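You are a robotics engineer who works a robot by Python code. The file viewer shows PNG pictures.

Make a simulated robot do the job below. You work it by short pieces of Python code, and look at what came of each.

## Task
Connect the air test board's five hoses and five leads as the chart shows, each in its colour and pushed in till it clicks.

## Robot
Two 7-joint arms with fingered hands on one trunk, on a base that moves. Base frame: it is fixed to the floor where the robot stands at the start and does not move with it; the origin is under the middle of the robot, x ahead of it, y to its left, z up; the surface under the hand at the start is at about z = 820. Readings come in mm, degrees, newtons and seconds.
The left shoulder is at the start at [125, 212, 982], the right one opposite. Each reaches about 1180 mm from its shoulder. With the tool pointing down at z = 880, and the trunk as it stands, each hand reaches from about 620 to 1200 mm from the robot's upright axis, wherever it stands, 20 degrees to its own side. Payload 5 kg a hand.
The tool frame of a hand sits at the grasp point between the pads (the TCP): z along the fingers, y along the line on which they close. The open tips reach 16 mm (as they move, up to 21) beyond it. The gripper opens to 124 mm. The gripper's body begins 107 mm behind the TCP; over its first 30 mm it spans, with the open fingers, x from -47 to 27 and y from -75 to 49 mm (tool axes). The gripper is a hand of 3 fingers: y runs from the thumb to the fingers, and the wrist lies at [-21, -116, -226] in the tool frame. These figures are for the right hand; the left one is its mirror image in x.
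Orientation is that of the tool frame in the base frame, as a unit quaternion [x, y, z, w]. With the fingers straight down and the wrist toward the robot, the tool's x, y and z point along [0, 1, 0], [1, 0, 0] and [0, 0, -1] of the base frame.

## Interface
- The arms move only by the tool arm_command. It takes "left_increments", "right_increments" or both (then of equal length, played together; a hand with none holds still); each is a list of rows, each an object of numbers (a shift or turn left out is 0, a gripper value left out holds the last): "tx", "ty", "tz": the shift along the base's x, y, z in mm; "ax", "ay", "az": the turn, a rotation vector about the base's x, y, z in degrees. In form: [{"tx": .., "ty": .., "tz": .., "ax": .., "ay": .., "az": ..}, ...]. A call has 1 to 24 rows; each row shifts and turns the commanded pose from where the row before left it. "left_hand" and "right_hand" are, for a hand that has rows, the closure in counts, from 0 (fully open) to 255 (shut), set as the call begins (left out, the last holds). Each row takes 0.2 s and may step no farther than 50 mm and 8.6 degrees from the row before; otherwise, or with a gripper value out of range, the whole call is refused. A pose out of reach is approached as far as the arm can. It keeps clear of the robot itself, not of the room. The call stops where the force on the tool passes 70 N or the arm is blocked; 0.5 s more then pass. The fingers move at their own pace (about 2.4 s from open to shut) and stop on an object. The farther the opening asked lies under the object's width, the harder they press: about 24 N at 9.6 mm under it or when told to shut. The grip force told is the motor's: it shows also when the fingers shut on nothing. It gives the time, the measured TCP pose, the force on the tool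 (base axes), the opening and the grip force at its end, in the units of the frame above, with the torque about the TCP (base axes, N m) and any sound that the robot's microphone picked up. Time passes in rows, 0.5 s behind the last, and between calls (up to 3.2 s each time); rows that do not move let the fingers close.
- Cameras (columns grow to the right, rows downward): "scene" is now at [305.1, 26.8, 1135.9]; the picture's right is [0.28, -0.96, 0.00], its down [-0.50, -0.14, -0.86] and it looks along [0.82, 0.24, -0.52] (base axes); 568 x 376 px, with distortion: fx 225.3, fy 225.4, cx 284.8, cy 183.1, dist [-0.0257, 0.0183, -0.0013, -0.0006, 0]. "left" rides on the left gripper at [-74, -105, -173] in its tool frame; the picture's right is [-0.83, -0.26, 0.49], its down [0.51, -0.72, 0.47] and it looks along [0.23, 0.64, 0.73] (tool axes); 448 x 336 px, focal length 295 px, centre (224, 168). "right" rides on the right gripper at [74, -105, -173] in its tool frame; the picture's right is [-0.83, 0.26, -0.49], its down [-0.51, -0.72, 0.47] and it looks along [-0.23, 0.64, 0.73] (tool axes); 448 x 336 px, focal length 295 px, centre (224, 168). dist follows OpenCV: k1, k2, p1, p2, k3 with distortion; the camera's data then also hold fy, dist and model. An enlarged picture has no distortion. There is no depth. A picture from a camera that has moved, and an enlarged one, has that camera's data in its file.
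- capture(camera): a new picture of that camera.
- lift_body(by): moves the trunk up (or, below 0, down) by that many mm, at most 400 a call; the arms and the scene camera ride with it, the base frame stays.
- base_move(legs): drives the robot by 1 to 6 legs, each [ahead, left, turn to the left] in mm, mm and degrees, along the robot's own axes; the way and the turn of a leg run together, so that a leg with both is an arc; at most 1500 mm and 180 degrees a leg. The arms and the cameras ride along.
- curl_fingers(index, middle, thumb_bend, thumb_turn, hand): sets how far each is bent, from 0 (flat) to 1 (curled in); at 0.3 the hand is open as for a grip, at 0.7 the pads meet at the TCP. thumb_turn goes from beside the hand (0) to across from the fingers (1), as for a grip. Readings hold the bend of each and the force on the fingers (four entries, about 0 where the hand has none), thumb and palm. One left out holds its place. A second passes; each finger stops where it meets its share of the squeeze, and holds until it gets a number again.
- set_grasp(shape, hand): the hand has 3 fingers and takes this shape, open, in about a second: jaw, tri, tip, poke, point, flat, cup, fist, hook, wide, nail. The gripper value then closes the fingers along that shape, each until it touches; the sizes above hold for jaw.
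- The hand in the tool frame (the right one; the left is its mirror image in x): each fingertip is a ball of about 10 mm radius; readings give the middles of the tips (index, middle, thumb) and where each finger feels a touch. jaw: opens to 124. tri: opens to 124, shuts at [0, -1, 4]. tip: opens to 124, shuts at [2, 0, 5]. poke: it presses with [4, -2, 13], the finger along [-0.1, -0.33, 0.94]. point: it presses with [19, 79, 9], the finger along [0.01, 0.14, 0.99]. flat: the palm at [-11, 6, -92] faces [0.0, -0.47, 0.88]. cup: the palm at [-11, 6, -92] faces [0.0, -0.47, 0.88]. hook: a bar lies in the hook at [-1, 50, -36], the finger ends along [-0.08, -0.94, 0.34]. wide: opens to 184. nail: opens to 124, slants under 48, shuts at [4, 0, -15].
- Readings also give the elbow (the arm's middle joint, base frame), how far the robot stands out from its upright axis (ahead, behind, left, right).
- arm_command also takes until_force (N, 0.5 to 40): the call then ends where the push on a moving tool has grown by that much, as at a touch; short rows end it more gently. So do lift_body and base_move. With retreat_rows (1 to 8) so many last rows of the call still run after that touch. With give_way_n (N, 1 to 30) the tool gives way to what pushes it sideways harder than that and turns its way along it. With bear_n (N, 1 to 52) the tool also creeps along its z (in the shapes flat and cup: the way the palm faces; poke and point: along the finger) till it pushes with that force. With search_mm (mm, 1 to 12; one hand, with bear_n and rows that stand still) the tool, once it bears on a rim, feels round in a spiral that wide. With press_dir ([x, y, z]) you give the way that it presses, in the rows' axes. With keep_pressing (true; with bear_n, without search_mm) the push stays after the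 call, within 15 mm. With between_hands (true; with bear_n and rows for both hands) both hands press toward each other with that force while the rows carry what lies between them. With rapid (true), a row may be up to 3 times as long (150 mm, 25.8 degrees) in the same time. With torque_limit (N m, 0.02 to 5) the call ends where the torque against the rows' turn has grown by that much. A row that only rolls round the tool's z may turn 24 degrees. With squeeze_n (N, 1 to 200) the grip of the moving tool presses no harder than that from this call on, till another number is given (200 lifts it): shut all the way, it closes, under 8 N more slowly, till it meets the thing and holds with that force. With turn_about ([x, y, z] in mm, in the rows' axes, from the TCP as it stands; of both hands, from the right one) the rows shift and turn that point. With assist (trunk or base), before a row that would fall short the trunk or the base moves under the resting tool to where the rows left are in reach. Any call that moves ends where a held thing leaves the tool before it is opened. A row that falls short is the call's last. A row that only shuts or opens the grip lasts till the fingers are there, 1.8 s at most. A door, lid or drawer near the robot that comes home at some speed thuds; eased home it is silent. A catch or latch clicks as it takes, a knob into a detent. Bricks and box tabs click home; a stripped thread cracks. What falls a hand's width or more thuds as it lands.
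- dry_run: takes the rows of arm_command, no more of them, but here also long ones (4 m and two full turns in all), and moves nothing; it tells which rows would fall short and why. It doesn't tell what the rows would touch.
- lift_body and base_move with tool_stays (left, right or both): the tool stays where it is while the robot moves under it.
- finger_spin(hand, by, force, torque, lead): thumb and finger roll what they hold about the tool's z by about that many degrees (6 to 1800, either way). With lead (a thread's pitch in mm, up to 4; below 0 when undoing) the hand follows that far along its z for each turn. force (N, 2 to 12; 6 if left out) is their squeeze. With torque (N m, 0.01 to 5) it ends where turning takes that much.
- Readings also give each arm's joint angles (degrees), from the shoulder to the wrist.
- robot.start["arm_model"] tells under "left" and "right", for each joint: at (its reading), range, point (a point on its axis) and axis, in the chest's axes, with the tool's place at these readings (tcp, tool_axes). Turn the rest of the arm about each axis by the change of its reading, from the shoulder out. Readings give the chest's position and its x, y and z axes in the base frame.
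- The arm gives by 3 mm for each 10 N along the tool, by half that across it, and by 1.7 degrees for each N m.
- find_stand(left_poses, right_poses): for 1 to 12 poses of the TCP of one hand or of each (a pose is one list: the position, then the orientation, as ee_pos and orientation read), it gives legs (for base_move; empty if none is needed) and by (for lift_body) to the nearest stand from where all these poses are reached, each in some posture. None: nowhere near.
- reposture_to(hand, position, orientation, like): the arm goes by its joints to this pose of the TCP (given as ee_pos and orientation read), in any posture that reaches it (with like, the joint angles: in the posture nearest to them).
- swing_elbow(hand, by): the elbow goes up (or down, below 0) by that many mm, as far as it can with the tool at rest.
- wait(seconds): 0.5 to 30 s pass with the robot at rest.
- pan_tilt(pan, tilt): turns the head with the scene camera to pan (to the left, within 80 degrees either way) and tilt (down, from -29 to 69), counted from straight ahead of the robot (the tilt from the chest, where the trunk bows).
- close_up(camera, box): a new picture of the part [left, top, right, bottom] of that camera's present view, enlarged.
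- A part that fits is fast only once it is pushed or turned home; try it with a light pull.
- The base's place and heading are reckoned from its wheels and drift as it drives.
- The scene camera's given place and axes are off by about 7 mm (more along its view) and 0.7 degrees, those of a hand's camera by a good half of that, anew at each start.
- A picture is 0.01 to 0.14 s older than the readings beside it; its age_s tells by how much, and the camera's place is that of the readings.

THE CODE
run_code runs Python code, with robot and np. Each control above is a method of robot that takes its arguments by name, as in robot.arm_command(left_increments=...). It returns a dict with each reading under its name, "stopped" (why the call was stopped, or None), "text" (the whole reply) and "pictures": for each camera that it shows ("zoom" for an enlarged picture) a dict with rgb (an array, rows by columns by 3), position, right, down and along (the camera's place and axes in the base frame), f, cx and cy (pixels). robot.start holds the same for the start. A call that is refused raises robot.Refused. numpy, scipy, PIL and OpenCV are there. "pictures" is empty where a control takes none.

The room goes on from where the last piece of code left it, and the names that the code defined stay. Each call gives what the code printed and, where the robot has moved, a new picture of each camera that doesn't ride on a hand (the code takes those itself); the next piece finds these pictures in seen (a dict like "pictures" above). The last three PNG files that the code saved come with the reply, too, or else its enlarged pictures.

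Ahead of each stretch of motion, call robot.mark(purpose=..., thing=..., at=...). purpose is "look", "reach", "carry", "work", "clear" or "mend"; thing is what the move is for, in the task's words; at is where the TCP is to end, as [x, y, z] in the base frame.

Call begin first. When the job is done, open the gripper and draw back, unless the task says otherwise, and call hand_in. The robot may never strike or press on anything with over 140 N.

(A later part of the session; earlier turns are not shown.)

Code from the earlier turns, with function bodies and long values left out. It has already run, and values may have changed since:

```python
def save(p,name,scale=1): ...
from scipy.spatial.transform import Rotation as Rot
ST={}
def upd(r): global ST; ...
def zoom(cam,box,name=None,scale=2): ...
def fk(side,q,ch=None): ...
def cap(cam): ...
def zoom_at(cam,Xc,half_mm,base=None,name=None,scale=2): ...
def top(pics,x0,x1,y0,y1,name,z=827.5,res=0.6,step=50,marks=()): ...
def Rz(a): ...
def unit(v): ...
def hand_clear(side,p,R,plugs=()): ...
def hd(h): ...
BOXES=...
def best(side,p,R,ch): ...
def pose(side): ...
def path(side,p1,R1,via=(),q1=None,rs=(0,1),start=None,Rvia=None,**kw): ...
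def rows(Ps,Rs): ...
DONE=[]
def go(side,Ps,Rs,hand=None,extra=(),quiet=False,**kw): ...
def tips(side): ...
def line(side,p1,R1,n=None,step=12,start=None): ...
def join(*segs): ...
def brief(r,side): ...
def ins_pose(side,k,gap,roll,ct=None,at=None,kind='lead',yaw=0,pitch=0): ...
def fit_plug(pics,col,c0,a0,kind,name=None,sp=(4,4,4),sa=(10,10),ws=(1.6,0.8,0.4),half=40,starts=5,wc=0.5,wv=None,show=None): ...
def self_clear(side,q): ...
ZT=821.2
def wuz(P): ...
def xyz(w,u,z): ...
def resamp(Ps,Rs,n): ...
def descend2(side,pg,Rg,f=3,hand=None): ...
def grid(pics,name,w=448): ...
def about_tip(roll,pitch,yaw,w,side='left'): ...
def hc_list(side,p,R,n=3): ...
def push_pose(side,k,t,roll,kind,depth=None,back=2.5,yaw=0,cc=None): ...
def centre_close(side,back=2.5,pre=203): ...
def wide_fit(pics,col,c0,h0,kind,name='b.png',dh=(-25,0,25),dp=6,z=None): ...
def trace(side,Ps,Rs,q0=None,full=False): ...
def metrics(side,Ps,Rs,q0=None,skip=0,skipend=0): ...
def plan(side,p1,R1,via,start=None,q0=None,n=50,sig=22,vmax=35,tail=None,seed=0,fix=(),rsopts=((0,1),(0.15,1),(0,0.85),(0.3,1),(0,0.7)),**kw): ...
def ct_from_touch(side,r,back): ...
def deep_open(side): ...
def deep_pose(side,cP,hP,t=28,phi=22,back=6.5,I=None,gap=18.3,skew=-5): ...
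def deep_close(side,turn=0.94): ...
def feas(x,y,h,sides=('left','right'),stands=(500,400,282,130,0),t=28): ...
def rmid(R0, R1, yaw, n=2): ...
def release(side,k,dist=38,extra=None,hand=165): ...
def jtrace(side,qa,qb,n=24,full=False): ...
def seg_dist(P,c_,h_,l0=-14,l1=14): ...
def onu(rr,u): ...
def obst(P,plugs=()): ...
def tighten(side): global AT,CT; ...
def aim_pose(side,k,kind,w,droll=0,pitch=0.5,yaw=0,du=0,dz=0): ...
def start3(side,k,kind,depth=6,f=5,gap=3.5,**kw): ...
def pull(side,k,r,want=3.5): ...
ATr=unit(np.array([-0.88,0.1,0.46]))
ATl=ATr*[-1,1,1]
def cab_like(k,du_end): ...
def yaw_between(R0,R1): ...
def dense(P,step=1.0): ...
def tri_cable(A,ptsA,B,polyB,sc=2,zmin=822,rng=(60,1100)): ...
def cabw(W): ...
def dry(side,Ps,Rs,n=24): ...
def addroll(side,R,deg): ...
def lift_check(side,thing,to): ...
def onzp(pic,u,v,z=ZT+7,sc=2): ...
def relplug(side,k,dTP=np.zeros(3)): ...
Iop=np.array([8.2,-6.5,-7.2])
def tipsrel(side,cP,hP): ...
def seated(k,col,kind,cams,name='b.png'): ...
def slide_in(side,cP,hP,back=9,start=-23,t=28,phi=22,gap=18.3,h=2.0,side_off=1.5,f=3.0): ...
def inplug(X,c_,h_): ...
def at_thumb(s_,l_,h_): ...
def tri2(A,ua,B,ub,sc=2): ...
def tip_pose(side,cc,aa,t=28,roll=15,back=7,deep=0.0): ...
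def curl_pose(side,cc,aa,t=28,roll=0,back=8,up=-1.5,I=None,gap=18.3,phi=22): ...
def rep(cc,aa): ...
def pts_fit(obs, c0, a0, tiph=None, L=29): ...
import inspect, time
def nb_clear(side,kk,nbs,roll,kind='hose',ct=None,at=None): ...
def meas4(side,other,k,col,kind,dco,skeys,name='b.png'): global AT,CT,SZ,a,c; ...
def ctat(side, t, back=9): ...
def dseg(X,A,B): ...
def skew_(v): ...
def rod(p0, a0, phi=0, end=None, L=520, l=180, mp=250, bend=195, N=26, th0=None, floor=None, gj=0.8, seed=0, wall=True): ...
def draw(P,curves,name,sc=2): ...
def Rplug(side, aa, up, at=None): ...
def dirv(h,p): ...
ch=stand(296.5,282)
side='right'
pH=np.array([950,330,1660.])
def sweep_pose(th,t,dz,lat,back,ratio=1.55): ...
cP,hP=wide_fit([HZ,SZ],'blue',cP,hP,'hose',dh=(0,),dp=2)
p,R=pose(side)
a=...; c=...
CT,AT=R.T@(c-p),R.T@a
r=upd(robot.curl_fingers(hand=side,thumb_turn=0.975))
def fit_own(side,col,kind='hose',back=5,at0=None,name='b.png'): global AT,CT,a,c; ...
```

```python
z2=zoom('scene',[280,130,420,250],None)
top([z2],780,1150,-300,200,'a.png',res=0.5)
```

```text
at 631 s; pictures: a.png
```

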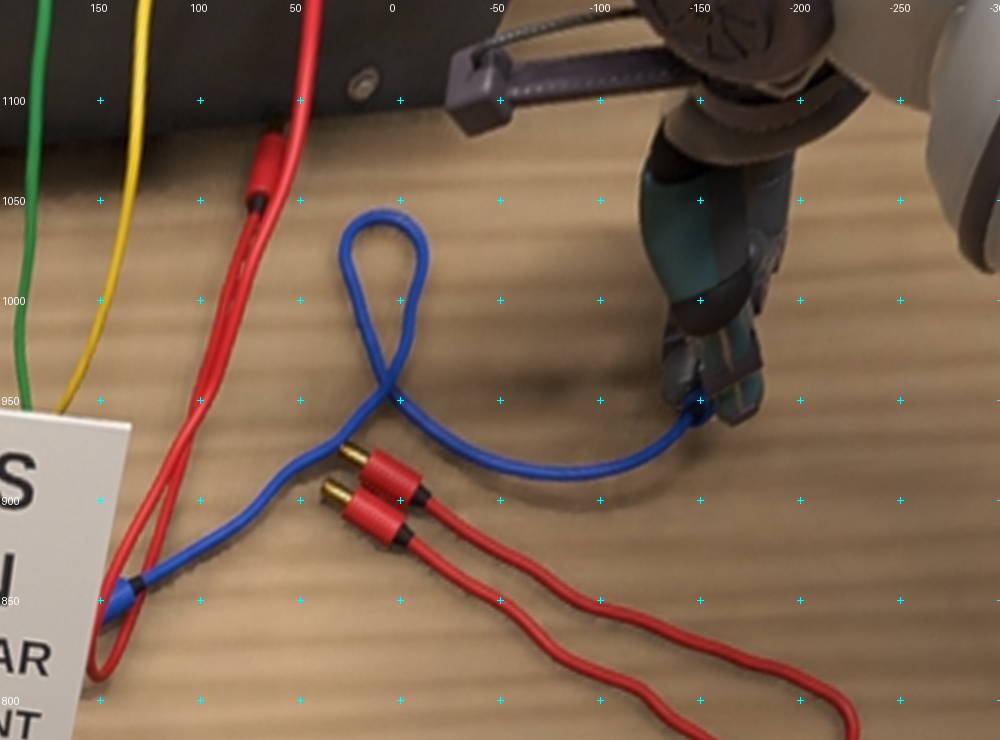

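```python
p,R=pose(side); dR=Rz(np.radians(-16)); cN=np.array([1020,-255,c[2]]); R1=dR@R; p1=cN-R1@CT
T=np.array(tips(side)); dz=min(T[0][2],T[2][2])-ZT-12.5; print(dz,c[2]-ZT)
s=path(side,p1-[0,0,dz],R1,via=[(p+p1)/2+[0,0,8]],vmax=28); trace(side,*s)
robot.mark(purpose='mend',thing='second blue hose: lay the plug on free table to regrip',at=list((p1-[0,0,dz]).round()))
r=go(side,*s)
r=upd(robot.arm_command(right_increments=[dict(tz=-1.5)]*5,until_force=2)); brief(r,side)
deep_open(side)
r=upd(robot.arm_command(right_increments=[dict(tz=8),dict(tz=16)])); brief(r,side)
z2=zoom('scene',[280,130,420,250],None)
top([z2],780,1150,-350,200,'a.png',res=0.5); save(cap(side),'c.png',2)
```

```text
6.217036693785985 22.60488693796458
n 7 {'table': (15, 12, 'r7'), 'board': (31, 14, 'r4'), 'plugs': (57, 14, 'r1'), 'cable': (49, 14, 'r0'), 'margin': (30, 6, 'r0')} dq 5 q [ 82.  47. -91.  67.  53. -81.  51.]
t 633.2 stop: stopped in row 7 (right hand): the held thing left the tool; the commanded pose is now the measured one []
 p [1018.4, -237.4, 839.6] F [-0.9, 0.9, 1.2] M [0.01, -0.02, 0.01] open 7.2 grip 0.0
 q [81.3, 47.6, -90.3, 68.3, 52.4, -81.6, 50.7] el [643.4, -258.4, 1227.7] tips [[8.0, -11.1, -10.8], [-13.1, -4.6, -58.1], [-8.0, 4.1, -4.1]] ff [0.0, 0.0, 0.1, 0.0, 0.0, 0.1] touch None
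t 634.5 stop:  []
 p [1017.8, -238.0, 831.3] F [0.1, -0.7, 0.5] M [0.02, -0.02, 0.03] open 8.2 grip 0.1
 q [80.8, 47.3, -90.3, 67.6, 52.3, -81.1, 50.6] el [645.4, -260.5, 1225.0] tips [[7.6, -9.6, -9.7], [-13.1, -4.6, -58.1], [-8.5, 5.4, -4.6]] ff [0.0, 0.0, 0.1, 0.0, 0.0, 0.0] touch None
635.8 [0.76, 0.93, 0.57, 0.97] [[7.5, -5.8, -7.1], [-13.1, -4.6, -58.1], [5.4, -45.3, 4.0]]
t 636.8 stop:  []
 p [1018.8, -238.7, 854.0] F [0.6, 0.3, -0.2] M [-0.01, -0.01, -0.01] open 25.9 grip 0.0
 q [81.9, 48.5, -89.5, 69.8, 52.4, -83.1, 50.3] el [642.1, -267.0, 1236.8] tips [[7.5, -5.8, -7.1], [-13.1, -4.6, -58.1], [14.0, -45.9, 4.5]] ff [0.0, 0.0, 0.0, 0.0, 0.1, 0.0] touch None
at 637 s; pictures: scene, a.png, c.png
```

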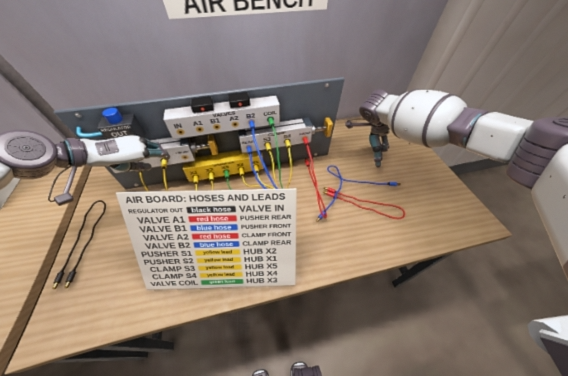

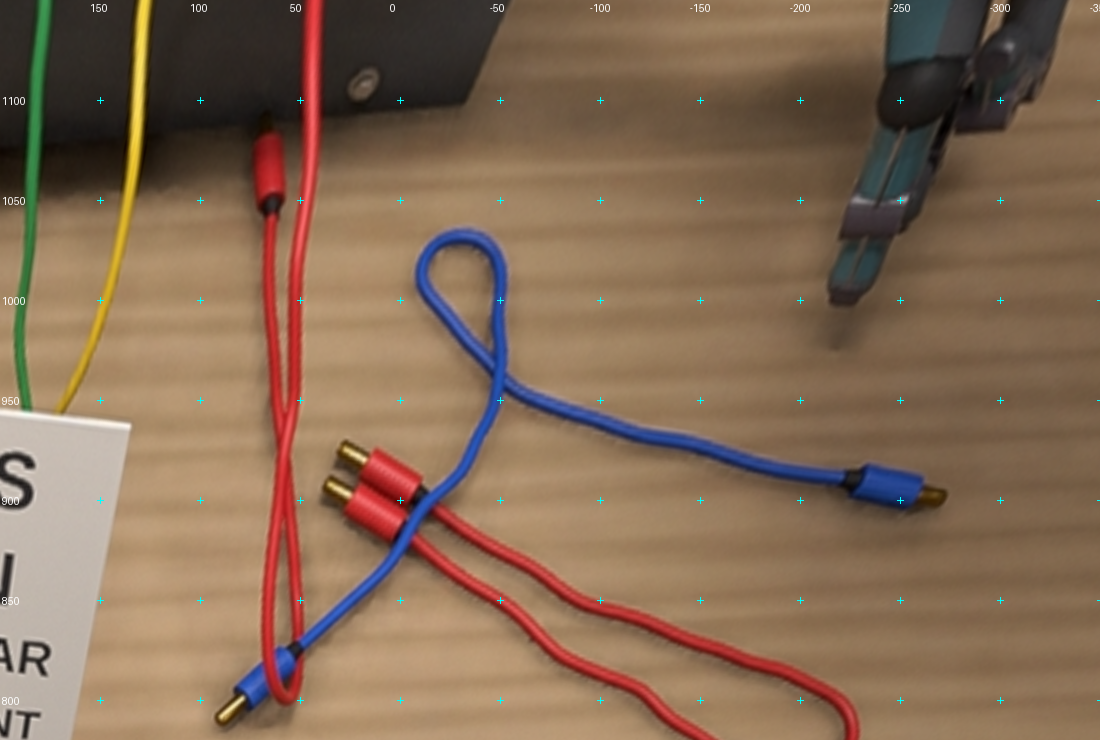

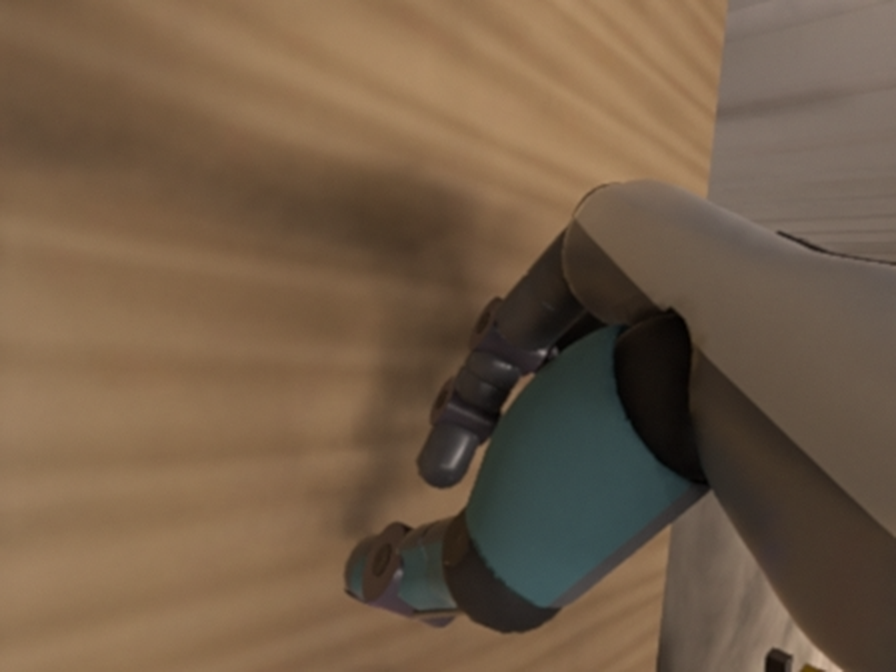

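```python
cP,hP=wide_fit([zoom_at('scene',np.array([907,-247,828.]),45)],'blue',np.array([907,-247,828.]),-100,'hose',dh=(0,),dp=3)
pg,Rg,ct,at=deep_pose(side,cP,hP+2,back=8.5); print(hand_clear(side,pg,Rg,DONE))
s=path(side,pg+[0,0,22],Rg,via=[(pose(side)[0]+pg+[0,0,22])/2+[0,0,4]],vmax=32); trace(side,*s)
robot.mark(purpose='mend',thing='second blue hose: outer plug',at=list(pg.round()))
r=go(side,*s)
cP,hP=wide_fit([zoom_at(side,cP,45,cap(side))],'blue',cP,hP,'hose',dh=(0,),dp=3)
print(tipsrel(side,cP,hP))
```

```text
plug [ 906.   -242.13  828.19] heading -102.7 score 0.51
{'table': (4, 12), 'board': (145, 14), 'chart': (303, 14), 'plugs': (164, 14), 'cable': (159, 14)}
n 5 {'table': (26, 12, 'r5'), 'board': (38, 14, 'r0'), 'margin': (31, 6, 'r0')} dq 6 q [ 80.  62. -93.  92.  46. -76.  45.]
t 638.3 stop:  []
 p [925.7, -246.3, 849.7] F [-0.3, 0.0, -1.0] M [-0.02, 0.0, -0.01] open 25.9 grip 0.0
 q [79.9, 62.5, -92.6, 93.2, 45.1, -75.8, 45.5] el [551.8, -339.5, 1258.0] tips [[7.5, -5.8, -7.1], [-13.1, -4.6, -58.1], [14.0, -45.9, 4.5]] ff [0.0, 0.1, 0.0, 0.0, 0.0, 0.0] touch None
plug [ 905.61 -241.74  828.25] heading -102.2 score 0.51
[array([-10.1,  16.6,  32.7]), array([-12.9, -25.6,  33.1])]
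at 638 s; pictures: scene, b.png
```

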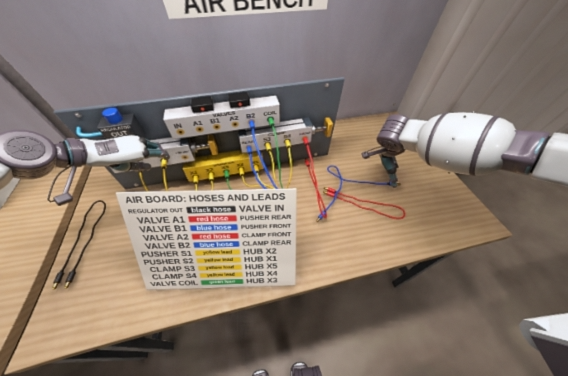

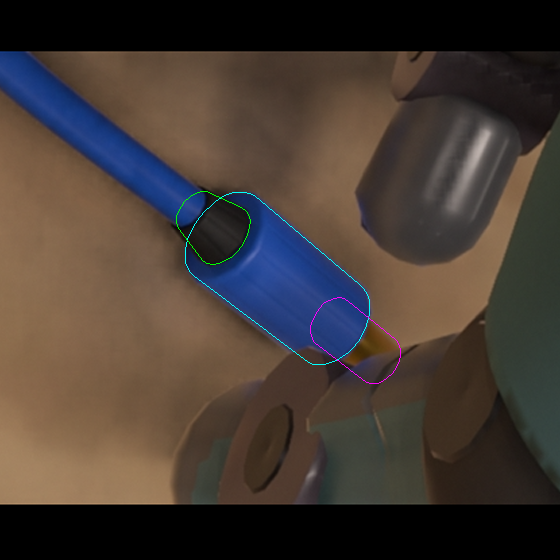

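```python
print(BOXES)
def RH(side,h,pt,roll,at=None):
    aa=dirv(h,pt); up=Rot.from_rotvec(aa*np.radians(roll*(1 if side=='right' else -1))).apply(dirv(h,pt+90)); return Rplug(side,aa,up,at)
pg,Rg,ct,at=deep_pose(side,cP,hP+2,back=7.5)
q0=trace(side,*line(side,pg,Rg))[-1]
pM=np.array([915,-90,1480.]); RM=RH('right',5,20,10)
sA=plan(side,pM,RM,[[925,-235,950],[920,-170,1220]],start=(pg+[0,0,18],Rg),q0=q0,n=30,vmax=42,sig=15,rsopts=((0,1),(0,0.8),(0,0.6)))
qM=metrics(side,*sA,q0)['q']
pH=np.array([900,380,1680.]); RHh=RH('right',20,30,20)
sB=path(side,pH,RHh,via=[np.array([915,-30,1640.]),np.array([905,180,1690.])],vmax=36,start=(pM,RM)); trace(side,*sB,qM)
print('left')
for psi in (40,50,60):
    RL=Rplug('left',np.array([0,0,-1.]),hd(psi)); pL=np.array([850,380,1200.])+hd(psi)*35+[0,90,20]
    sL=plan('left',pL,RL,[xyz(-70,490,1090),xyz(-100,470,1190)],n=30,vmax=36,sig=15)
```

```text
[([50, -132, 820], [65, 692, 1156]), ([0, 93, 1058], [50, 423, 1130]), ([0, 508, 1058], [50, 590, 1130]), ([5, 525, 1130], [45, 572, 1170]), ([0, -22, 958], [50, 227, 1031]), ([0, 388, 958], [50, 637, 1031]), ([0, 158, 858], [50, 437, 930]), ([6, -95, 964], [45, -65, 1028]), ([15, -65, 980], [35, -20, 1012]), ([6, 303, 964], [45, 326, 1028]), ([12, 326, 978], [38, 390, 1012]), ([8, 178, 1130], [50, 345, 1160])]
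n 2 {'table': (4, 12, 'r2'), 'margin': (39, 6, 'r0')} dq 1 q [ 79.  61. -93.  91.  45. -74.  46.]
rs (0, 1) via [array([-143., -314.,  950.]), array([-142., -249., 1220.])]
n 19 {'table': (22, 12, 'r0'), 'margin': (23, 4, 'r9'), 'self': (16, 0, 'r19')} dq 10 q [111.  81. -66. 105. 130. -59. -77.]
n 17 {'margin': (33, 5, 'r0'), 'self': (10, 0, 'r3')} dq 2 q [126.  37. -68. 100. 117. -39. -51.]
left
rs (0, 1) via [array([ -70.,  490., 1090.]), array([-100.,  470., 1190.])]
n 14 {'board': (39, 17, 'r0'), 'plugs': (38, 11, 'r0'), 'cable': (57, 11, 'r0'), 'margin': (16, 5, 'r14'), 'self': (34, 0, 'r7')} dq 7 q [ 91.  64. -79.  95. 148. -71.  -2.]
rs (0, 1) via [array([ -70.,  490., 1090.]), array([-100.,  470., 1190.])]
n 14 {'board': (39, 17, 'r0'), 'plugs': (38, 11, 'r0'), 'cable': (57, 11, 'r0'), 'margin': (17, 5, 'r14'), 'self': (39, 0, 'r6')} dq 7 q [ 90.  69. -79. 101. 146. -61.   3.]
rs (0, 1) via [array([ -70.,  490., 1090.]), array([-100.,  470., 1190.])]
n 15 {'board': (39, 17, 'r0'), 'plugs': (38, 11, 'r0'), 'cable': (57, 11, 'r0'), 'margin': (20, 5, 'r15'), 'self': (43, 0, 'r6')} dq 7 q [ 89.  75. -79. 108. 143. -51.   9.]
at 638 s; pictures: none, as the robot has not moved
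```

```python
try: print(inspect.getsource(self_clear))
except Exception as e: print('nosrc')
Q=trace(side,*join(sA,sB),q0)
for q in Q[::4]: print(q.round(),fk(side,q)[0].round(),fk(side,q)[2][3].round(),round(self_clear(side,q)))
print(ST['chest position'],ST['chest axes'])
S=join(line(side,sA[0][0],sA[1][0],1),sA,sB); Ps,Rs=resamp(*S,20); r=robot.dry_run(right_increments=rows(Ps,Rs)); print(r['text'][:600])
```

```text
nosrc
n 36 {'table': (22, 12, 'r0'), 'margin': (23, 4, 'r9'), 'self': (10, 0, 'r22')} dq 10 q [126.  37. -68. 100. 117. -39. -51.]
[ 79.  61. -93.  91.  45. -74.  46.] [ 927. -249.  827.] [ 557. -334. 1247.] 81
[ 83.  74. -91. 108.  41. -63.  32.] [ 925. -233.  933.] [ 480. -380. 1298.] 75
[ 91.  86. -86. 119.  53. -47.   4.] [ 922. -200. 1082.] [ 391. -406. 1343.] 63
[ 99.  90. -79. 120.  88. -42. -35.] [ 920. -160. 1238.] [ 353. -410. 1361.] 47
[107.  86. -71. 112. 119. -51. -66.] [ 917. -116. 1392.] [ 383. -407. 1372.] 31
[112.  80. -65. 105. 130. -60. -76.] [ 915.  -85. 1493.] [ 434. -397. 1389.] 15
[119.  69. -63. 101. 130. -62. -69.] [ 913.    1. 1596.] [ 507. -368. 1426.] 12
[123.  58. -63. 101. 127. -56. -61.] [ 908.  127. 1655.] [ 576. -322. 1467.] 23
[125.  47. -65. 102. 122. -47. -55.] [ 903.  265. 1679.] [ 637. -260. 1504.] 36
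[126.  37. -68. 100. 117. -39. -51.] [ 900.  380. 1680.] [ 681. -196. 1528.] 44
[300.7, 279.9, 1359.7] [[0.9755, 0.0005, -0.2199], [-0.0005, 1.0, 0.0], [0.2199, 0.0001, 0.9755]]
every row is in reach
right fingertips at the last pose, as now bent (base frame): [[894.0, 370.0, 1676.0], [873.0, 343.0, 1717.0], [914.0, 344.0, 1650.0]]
at 638 s; pictures: scene
```

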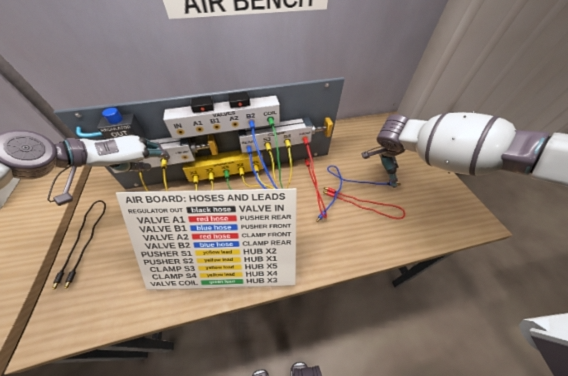

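```python
for (h1,p1_,r1),(h2,p2_,r2) in [((5,0,10),(20,20,20)),((-15,10,10),(10,25,20)),((-20,15,30),(10,25,30)),((5,10,35),(20,25,35)),((-30,15,15),(0,25,20))]:
    RM=RH('right',h1,p1_,r1); RHh=RH('right',h2,p2_,r2)
    sA=path(side,pM,RM,via=[np.array([925,-235,950.]),np.array([920,-170,1220.])],start=(pg+[0,0,18],Rg),vmax=42)
    sB=path(side,pH,RHh,via=[np.array([915,-30,1640.]),np.array([905,180,1690.])],vmax=36,start=(pM,RM)); print((h1,p1_,r1),(h2,p2_,r2),end=' '); trace(side,*join(sA,sB),q0)
```

```text
(5, 0, 10) (20, 20, 20) n 36 {'table': (22, 12, 'r0'), 'margin': (29, 4, 'r9'), 'self': (-14, 0, 'r19')} dq 8 q [125.  34. -64.  95. 118. -50. -45.]
(-15, 10, 10) (10, 25, 20) n 35 {'table': (22, 12, 'r0'), 'margin': (22, 4, 'r10'), 'self': (22, 0, 'r21')} dq 6 q [126.  35. -64. 102.  99. -47. -29.]
(-20, 15, 30) (10, 25, 30) n 35 {'table': (22, 12, 'r0'), 'margin': (19, 4, 'r11'), 'self': (41, 0, 'r22')} dq 8 q [125.  39. -67. 104. 106. -34. -32.]
(5, 10, 35) (20, 25, 35) n 36 {'table': (22, 12, 'r0'), 'margin': (7, 5, 'r19'), 'self': (14, 0, 'r21')} dq 13 q [124.  39. -71.  99. 140. -31. -63.]
(-30, 15, 15) (0, 25, 20) n 35 {'table': (22, 12, 'r0'), 'margin': (17, 4, 'r11'), 'self': (40, 0, 'r22')} dq 5 q [127.  34. -64. 106.  84. -52. -13.]
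at 638 s; pictures: none, as the robot has not moved
```

```python
RM=RH('right',-20,15,25); RHh=RH('right',10,25,28)
robot.mark(purpose='reach',thing='second blue hose: outer plug',at=list(pg.round()))
r=upd(robot.curl_fingers(hand='left',index=0.762,thumb_turn=0.92,thumb_bend=0.46)); print(r['left_bend'],r['left_fingertips'])
r=descend2(side,pg,Rg)
print(tipsrel(side,cP,hP))
cP,hP=wide_fit([zoom_at(side,cP,35),zoom_at('scene',cP,35)],'blue',cP,hP,'hose',dh=(0,),dp=2)
print(tipsrel(side,cP,hP))
```

```text
[0.76, 0.93, 0.49, 0.93] [[-7.9, -4.8, -6.1], [12.5, -3.9, -57.0], [-15.0, -49.2, 4.0]]
t 642.4 stop: stopped in row 12 (right hand): the force on the tool changed by as much as was asked; the commanded pose now lies on the row's line, as far along as the tool g []
 p [927.7, -250.2, 826.2] F [-1.1, -0.4, 3.1] M [0.03, 0.04, 0.02] open 25.8 grip 1.8
 q [78.8, 61.1, -94.0, 90.4, 45.1, -73.4, 45.3] el [559.2, -332.3, 1249.6] tips [[8.2, -5.3, -5.5], [-13.1, -4.6, -58.1], [14.0, -45.9, 4.5]] ff [3.8, 0.0, 0.0, 0.0, 0.0, 0.1] touch [[14.2, -0.8, 1.0], None, None]
 tips z 7.4 10.1 vs plan [ 1.  -1.7 -0.8]
[array([-6.5, 19.2,  7.4]), array([ -9.3, -22.8,  10.1])]
plug [ 905.54 -240.61  828.29] heading -102.2 score 0.24
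[array([-5.4, 19.6,  7.4]), array([ -8.2, -22.5,  10.1])]
at 642 s; pictures: scene, b.png
```

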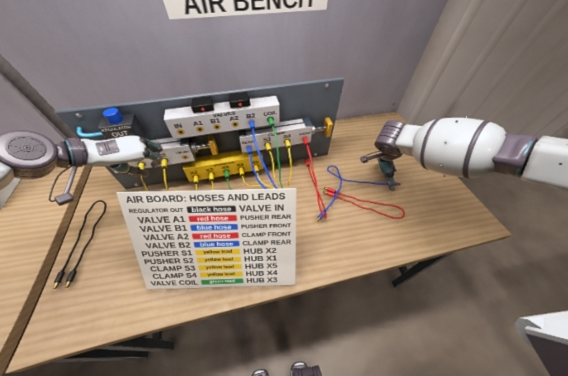

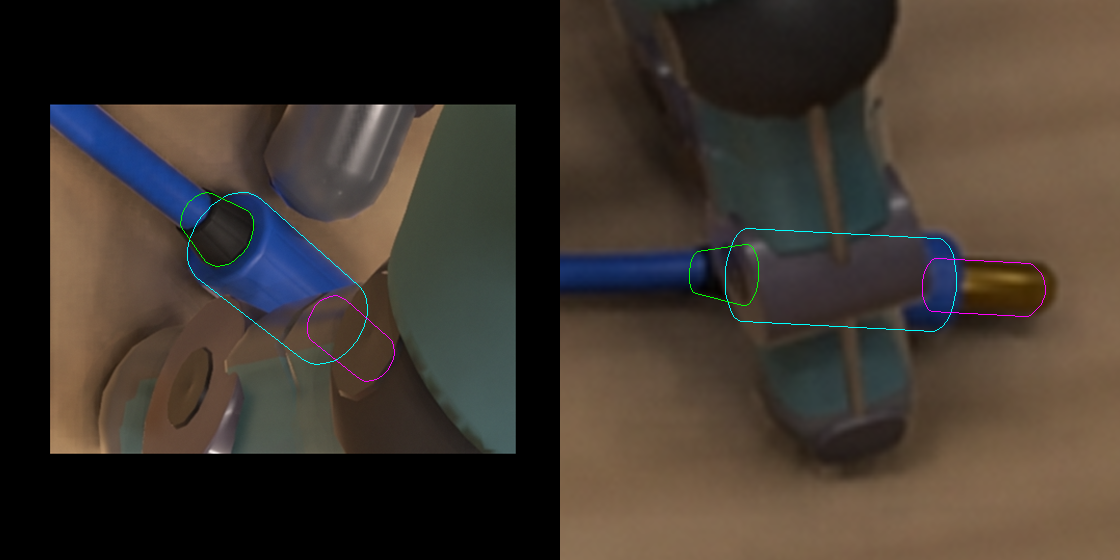

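```python
d=-hd(hP)*2.6-hd(hP+90)*1.3
r=upd(robot.arm_command(right_increments=[dict(tx=d[0]/2,ty=d[1]/2,tz=1.6),dict(tx=d[0]/2,ty=d[1]/2,tz=0),dict(tz=-1.4)])); print(tipsrel(side,cP,hP),r['right_force'])
r=deep_close(side); print(tipsrel(side,cP,hP))
if r['right_opening']>12.5 and r['right_grip_force']>6:
    robot.mark(purpose='carry',thing='second blue hose: lift it for the left hand',at=list(pH))
    r=upd(robot.arm_command(right_increments=[dict(tz=z) for z in (4,6,8)])); brief(r,side)
    if r['right_opening']>12 and 5<r['right_grip_force']<15: r=tighten(side)
    if r.get('right_touch'): fit_own(side,'blue',back=6.5)
```

```text
[array([-6.7, 15.1, 10.6]), array([-10.5, -23. ,  10.7])] [0.0, -0.2, 0.9]
t 644.7 stop:  []
 p [926.6, -247.0, 828.1] F [-1.8, -0.5, 7.0] M [0.08, -0.09, -0.03] open 14.5 grip 17.9
 q [78.7, 61.2, -93.8, 90.9, 45.0, -73.7, 45.6] el [556.3, -332.0, 1248.3] tips [[10.6, -5.1, -7.6], [-13.1, -4.6, -58.1], [4.7, -29.4, 6.2]] ff [19.1, 0.1, 0.0, 0.0, 16.4, 0.0] touch [[9.9, -8.9, 1.6], None, [6.7, -22.6, 4.2]]
[0.76, 0.93, 0.7, 0.99] [9.84 9.42]
[array([-11.4,  18.4,   9.8]), array([-1. , -8.2,  9.4])]
t 645.7 stop:  []
 p [926.3, -245.4, 845.8] F [0.0, -0.3, -0.6] M [-0.01, -0.04, 0.04] open 12.9 grip 19.6
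 q [79.5, 62.0, -93.1, 92.4, 45.4, -75.1, 45.0] el [557.4, -333.8, 1256.3] tips [[11.3, -2.2, -5.0], [-13.1, -4.6, -58.1], [4.7, -26.0, 6.0]] ff [20.0, 0.0, 0.1, 0.1, 19.0, 0.0] touch [[10.8, -5.0, -0.2], None, [7.3, -17.8, 5.4]]
fit shift [ 6.24 -0.43 -1.53 -2.8   3.34] score 0.19 2nd [ 0.1   0.02 -0.03 -0.01  0.02]
CT [-1.1  -6.21  8.51] AT [-0.88  0.34  0.33] z 20.22271276241861 heading -84.04525490259 pitch 2.11057687397123 tips axial [np.float64(-14.0), np.float64(-12.6)]
at 646 s; pictures: scene, b.png
```

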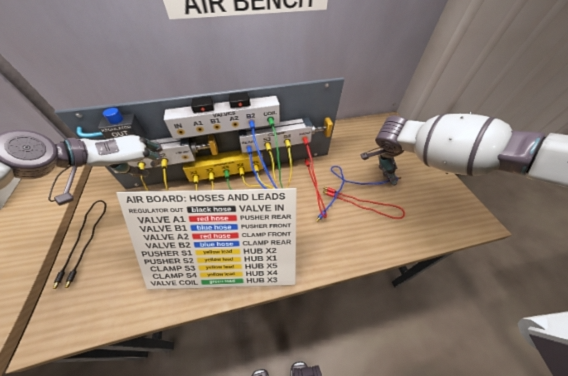

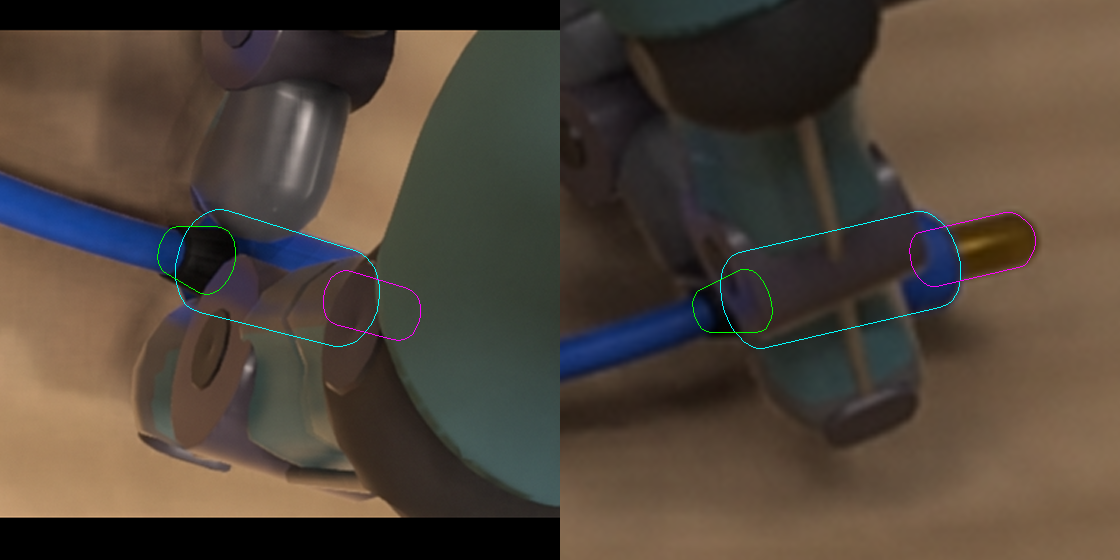

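```python
for ctx in (CT,CT+AT*-3):
  for roll in (10,20,30):
    pp,RR=ins_pose(side,'B1',-15,roll,ct=ctx,kind='hose',pitch=-1.5,yaw=1.5); print(roll,hc_list(side,pp,RR,3),hand_clear(side,pp,RR,DONE))
```

```text
10 [(13, -4.4), (17, 2.3), (12, 7.3)] {'table': (277, 11), 'board': (-4, 13), 'chart': (128, 14), 'plugs': (56, 11), 'cable': (72, 11)}
20 [(13, -1.9), (17, 2.1), (12, 7.7)] {'table': (271, 11), 'board': (-2, 13), 'chart': (117, 14), 'plugs': (44, 10), 'cable': (62, 10)}
30 [(13, -2.2), (17, 1.8), (12, 8.9)] {'table': (264, 11), 'board': (-2, 13), 'chart': (104, 14), 'plugs': (31, 10), 'cable': (50, 10)}
10 [(13, -5.1), (17, -0.7), (12, 4.3)] {'table': (277, 11), 'board': (-5, 13), 'chart': (130, 14), 'plugs': (56, 11), 'cable': (72, 11)}
20 [(13, -4.9), (17, -0.9), (12, 4.8)] {'table': (271, 11), 'board': (-5, 13), 'chart': (118, 14), 'plugs': (44, 10), 'cable': (62, 10)}
30 [(13, -5.2), (17, -1.2), (12, 6.2)] {'table': (265, 11), 'board': (-5, 13), 'chart': (106, 14), 'plugs': (31, 10), 'cable': (49, 10)}
at 646 s; pictures: none, as the robot has not moved
```

```python
robot.mark(purpose='mend',thing='second blue hose: straighten the plug in the pinch',at=list(pose(side)[0].round()))
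r=upd(robot.curl_fingers(hand=side,thumb_turn=0.928)); brief(r,side); print(r['right_bend'])
if r.get('right_touch'): fit_own(side,'blue',back=10)
```

```text
t 646.5 stop:  []
 p [926.6, -245.9, 845.3] F [0.2, -0.5, -0.5] M [-0.02, -0.03, 0.01] open 12.5 grip 20.9
 q [79.5, 62.0, -93.1, 92.3, 45.4, -75.2, 45.0] el [557.4, -333.8, 1256.3] tips [[12.4, -0.6, -5.3], [-13.1, -4.6, -58.1], [5.9, -23.8, 5.8]] ff [20.5, 0.0, 0.1, 0.1, 20.2, 0.0] touch [[11.6, -5.3, 1.0], None, [7.8, -17.1, 4.9]]
[0.74, 0.93, 0.7, 0.99]
fit shift [ 2.99 -0.34 -2.16 -2.87  4.63] score 0.19 2nd [ 0.07  0.04 -0.    0.15 -0.32]
CT [-0.34 -5.56  9.34] AT [-0.89  0.33  0.3 ] z 18.482123955105408 heading -83.66781227770477 pitch 3.7189099706879474 tips axial [np.float64(-14.2), np.float64(-12.7)]
at 647 s; pictures: scene, b.png
```

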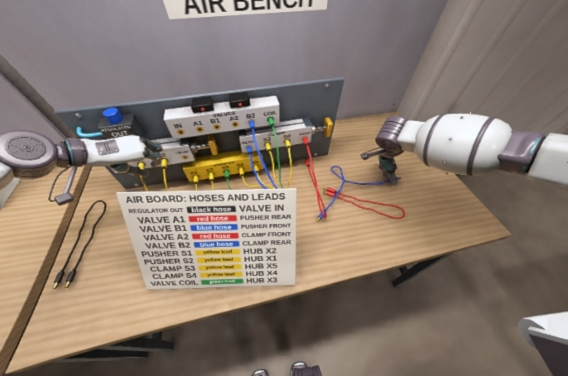

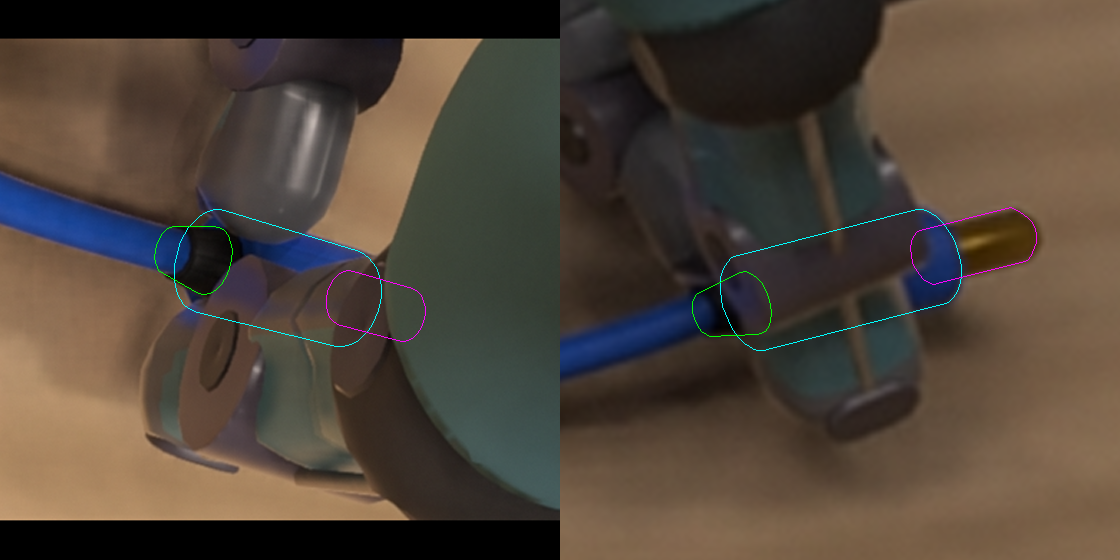

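```python
RM=RH('right',-15,18,25,at=AT); RHh=RH('right',15,28,28,at=AT)
sA=path(side,pM,RM,via=[np.array([925,-235,950.]),np.array([920,-170,1220.])],vmax=42); m=metrics(side,*sA); trace(side,*sA)
assert m['cl']>10
robot.mark(purpose='carry',thing='second blue hose: lift it for the left hand',at=list(pH))
r=go(side,*sA)
z=zoom('scene',[270,60,450,260],'a.png',scale=2); save(cap('right'),'b.png',2)
```

```text
n 18 {'table': (23, 12, 'r0'), 'margin': (22, 4, 'r10'), 'self': (44, 0, 'r18')} dq 7 q [108.  86. -66. 112. 119. -43. -38.]
t 650.6 stop:  []
 p [913.9, -91.2, 1479.2] F [0.4, -0.2, -0.4] M [0.0, -0.02, 0.0] open 12.1 grip 20.3
 q [102.0, 85.6, -60.7, 112.1, 118.9, -42.5, -38.4] el [385.3, -403.3, 1376.5] tips [[13.3, 0.4, -5.0], [-13.1, -4.6, -58.1], [3.0, -23.1, 5.4]] ff [20.7, 0.0, 0.0, 0.0, 19.7, 0.0] touch [[10.5, -2.9, 0.5], None, [6.7, -15.9, 5.1]]
at 651 s; pictures: scene, a.png, b.png
```

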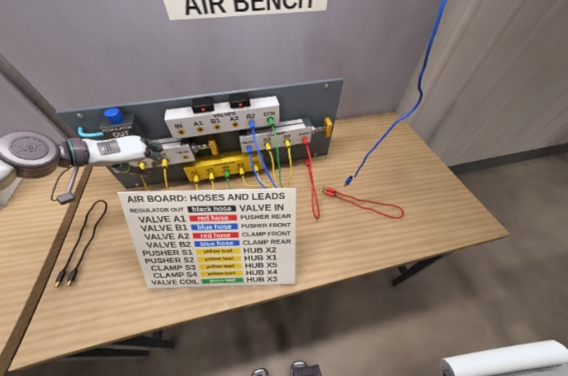

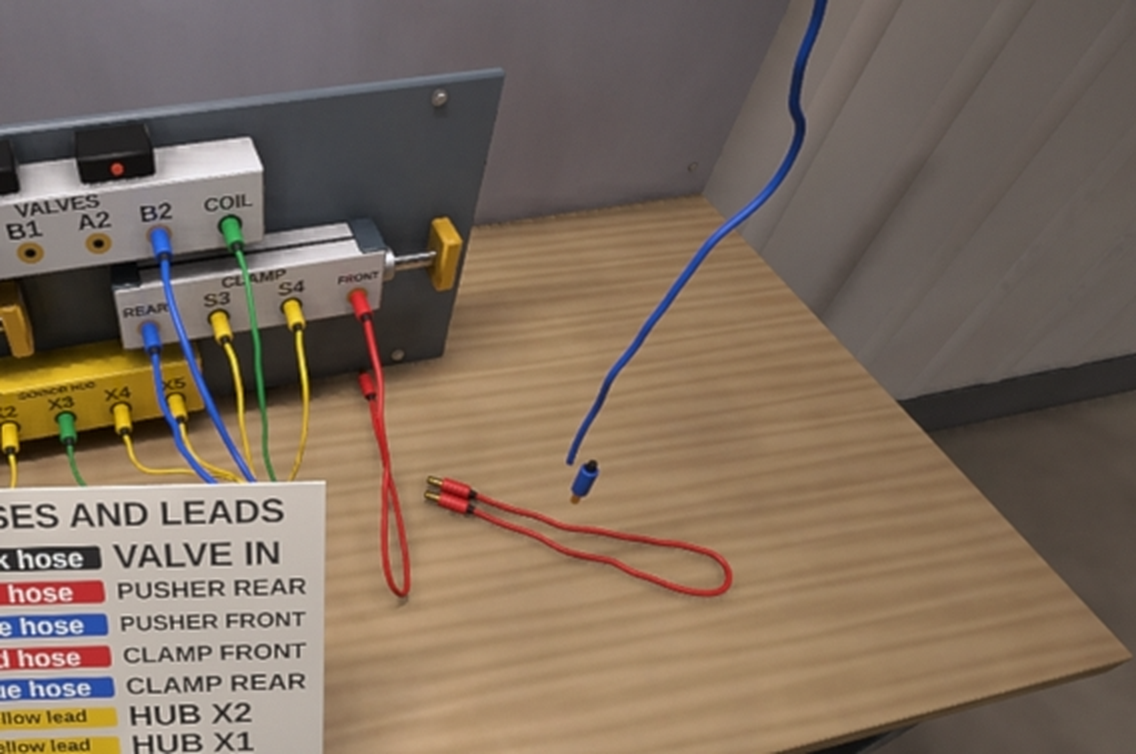

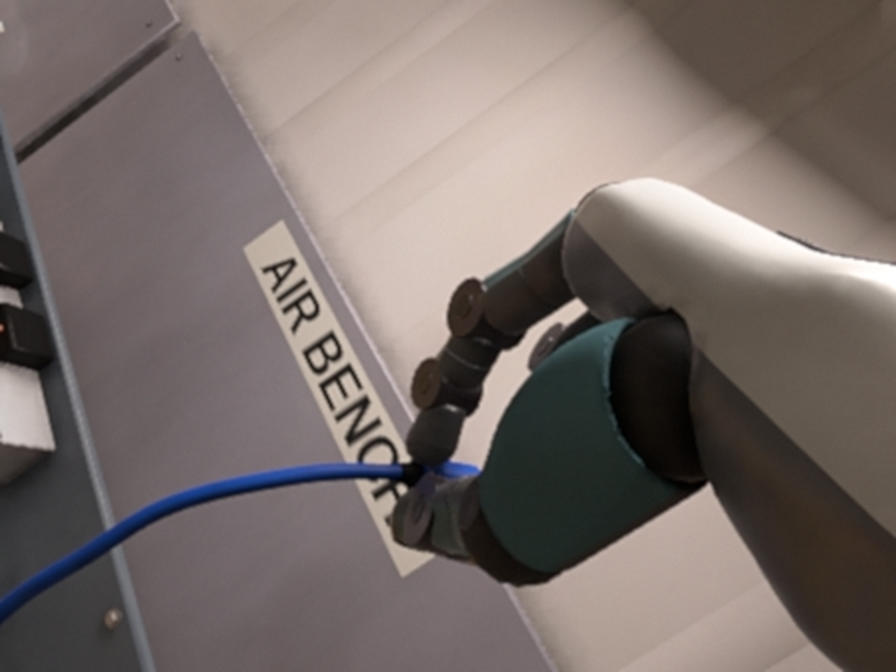

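```python
def skew(side):
    T=np.array(ST[side+'_fingertips']); return (T[0,0]-T[2,0])*(1 if side=='right' else -1)
robot.mark(purpose='mend',thing='second blue hose: straighten the plug in the pinch',at=list(pose(side)[0].round()))
tn=0.905
for i in range(4):
    r=upd(robot.curl_fingers(hand=side,thumb_turn=tn)); d=skew(side); print(r['clock'],tn,round(d,1),r['right_fingertips'][::2],r['right_opening'],r['right_grip_force'],r['right_bend'])
    if r['right_grip_force']<5 or -7<d<2: break
    tn+= -0.02 if d>=2 else 0.015
save(cap('right'),'b.png',2)
```

```text
652.1 0.905 9.1 [[13.3, 0.4, -5.0], [4.2, -22.2, 5.1]] 12.0 19.6 [0.74, 0.93, 0.7, 1.0]
652.9 0.885 9.1 [[13.3, 0.4, -5.0], [4.2, -22.2, 5.1]] 12.1 19.6 [0.74, 0.93, 0.69, 1.0]
653.8 0.865 7.8 [[13.3, 0.4, -5.0], [5.5, -20.4, 4.9]] 11.1 17.2 [0.74, 0.93, 0.69, 0.99]
654.7 0.845 8.0 [[13.5, 2.3, -3.3], [5.5, -20.4, 4.9]] 10.8 17.9 [0.74, 0.93, 0.69, 0.99]
at 655 s; pictures: scene, b.png
```

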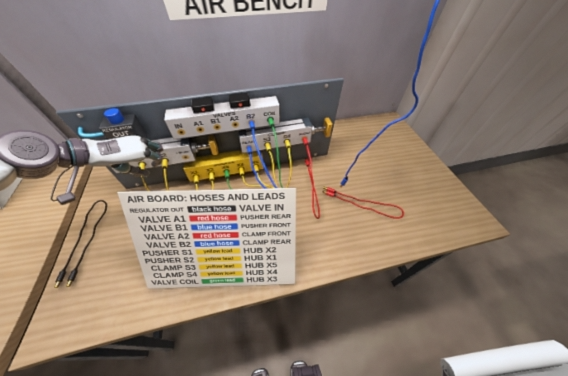

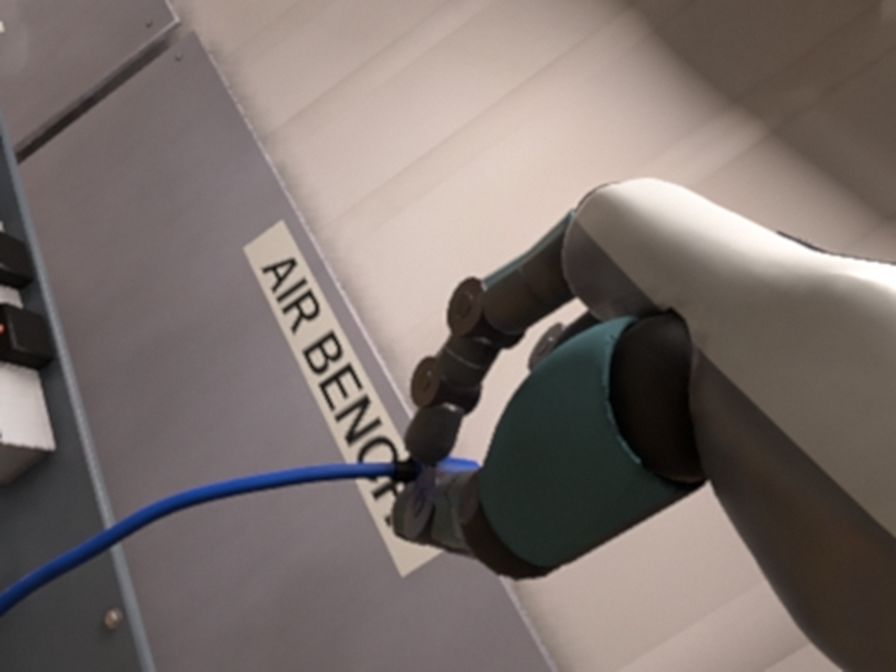

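```python
pD,RD,_,_=deep_pose(side,np.array([1130,-190,828.]),-20,I=Iop,back=8); pD=pD+[0,0,7]
s=path(side,pD,RD,via=[np.array([1010,-210,1350.]),np.array([1070,-215,1020.])],vmax=46); m=metrics(side,*s); trace(side,*s)
assert m['cl']>8 and m['m']>8
robot.mark(purpose='mend',thing='second blue hose: lay it down to regrip',at=list(pD.round()))
r=go(side,*s); print(r['stopped'],[l for l in r['text'].split('\n') if 'heard' in l])
print([(t-[0,0,ZT]).round(1) for t in tips(side)])
z=zoom('scene',[280,100,460,240],'a.png',scale=2); save(cap('right'),'b.png',2)
```

```text
n 17 {'table': (11, 12, 'r17'), 'board': (43, 8, 'r17'), 'margin': (31, 4, 'r0'), 'self': (36, 0, 'r4')} dq 5 q [ 79.  48. -89.  65.  79. -38. -58.]
t 658.6 stop:  []
 p [1141.7, -167.7, 836.5] F [0.9, -0.3, 9.1] M [-0.08, 0.06, 0.02] open 11.0 grip 18.3
 q [80.3, 48.8, -87.5, 67.0, 77.8, -39.4, -57.0] el [638.3, -267.6, 1222.6] tips [[13.5, 2.3, -3.3], [-13.1, -4.6, -58.1], [2.1, -20.1, 4.2]] ff [16.9, 0.0, 0.1, 0.1, 20.3, 0.1] touch [[10.2, -0.2, 6.4], None, [7.5, -14.0, 6.9]]
None []
[array([1130.1, -161. ,   10.9]), array([1132.4, -146.9,   70.5]), array([1132.9, -186.3,   17.6])]
at 659 s; pictures: scene, a.png, b.png
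```

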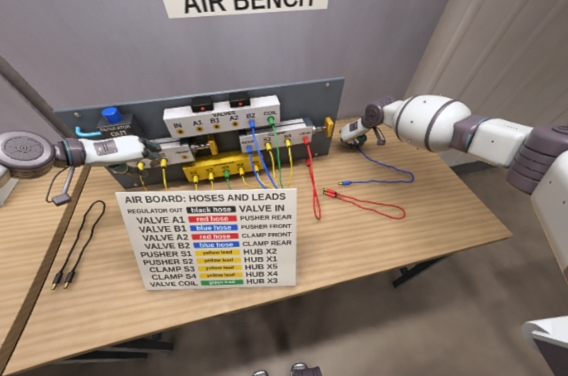

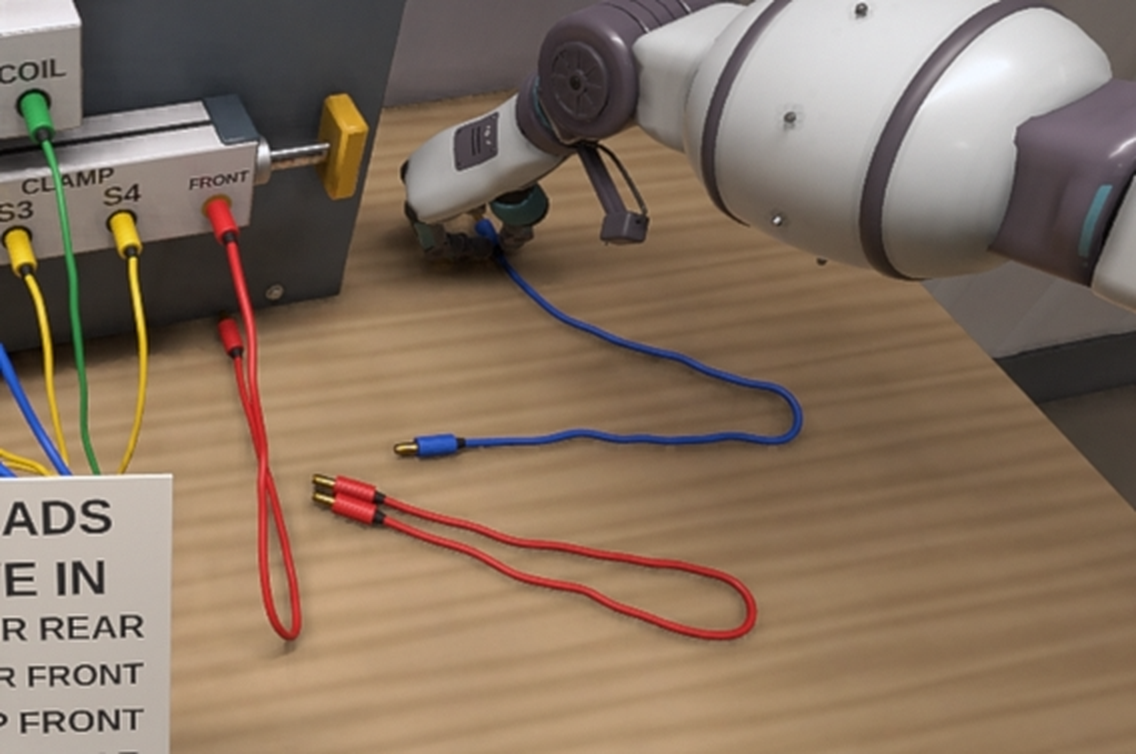

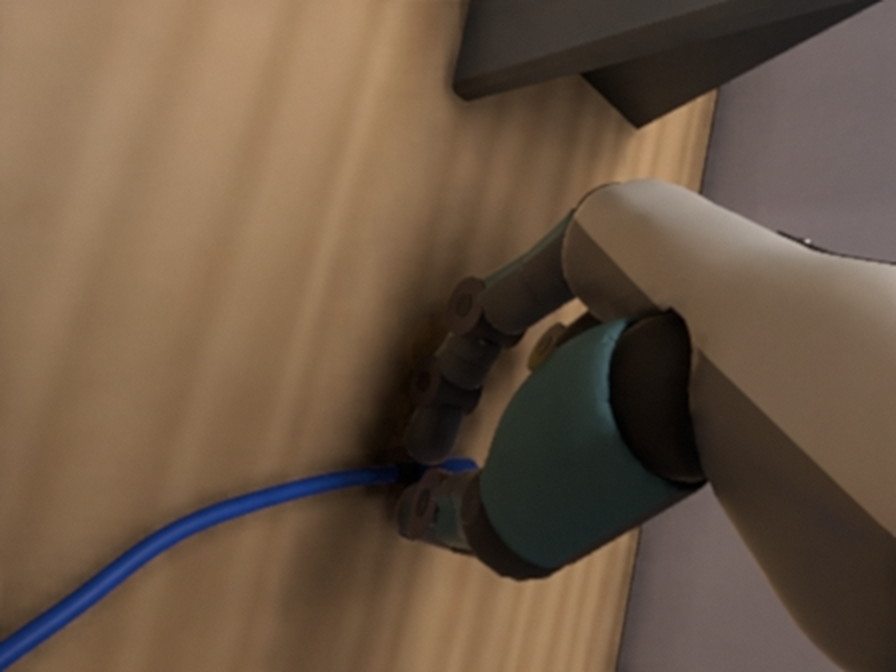

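```python
deep_open(side)
r=upd(robot.arm_command(right_increments=[dict(tz=7),dict(tz=9)])); brief(r,side)
P=cap(side); save(P,'a.png',2); z=zoom('scene',[320,115,420,195],'c.png',scale=2)
```

```text
660.0 [0.76, 0.93, 0.52, 0.94] [[8.1, -6.6, -7.3], [-13.1, -4.6, -58.1], [13.6, -46.9, 3.9]]
t 660.9 stop:  []
 p [1141.9, -169.2, 850.3] F [1.4, 0.2, 0.0] M [0.01, -0.04, -0.03] open 25.9 grip 0.2
 q [81.1, 49.7, -87.2, 68.6, 77.1, -40.5, -56.1] el [634.9, -270.1, 1225.3] tips [[9.5, -6.5, -5.7], [-13.1, -4.6, -58.1], [14.5, -45.0, 4.4]] ff [0.0, 0.0, 0.0, 0.1, 0.0, 0.0] touch None
at 661 s; pictures: scene, a.png, c.png
```

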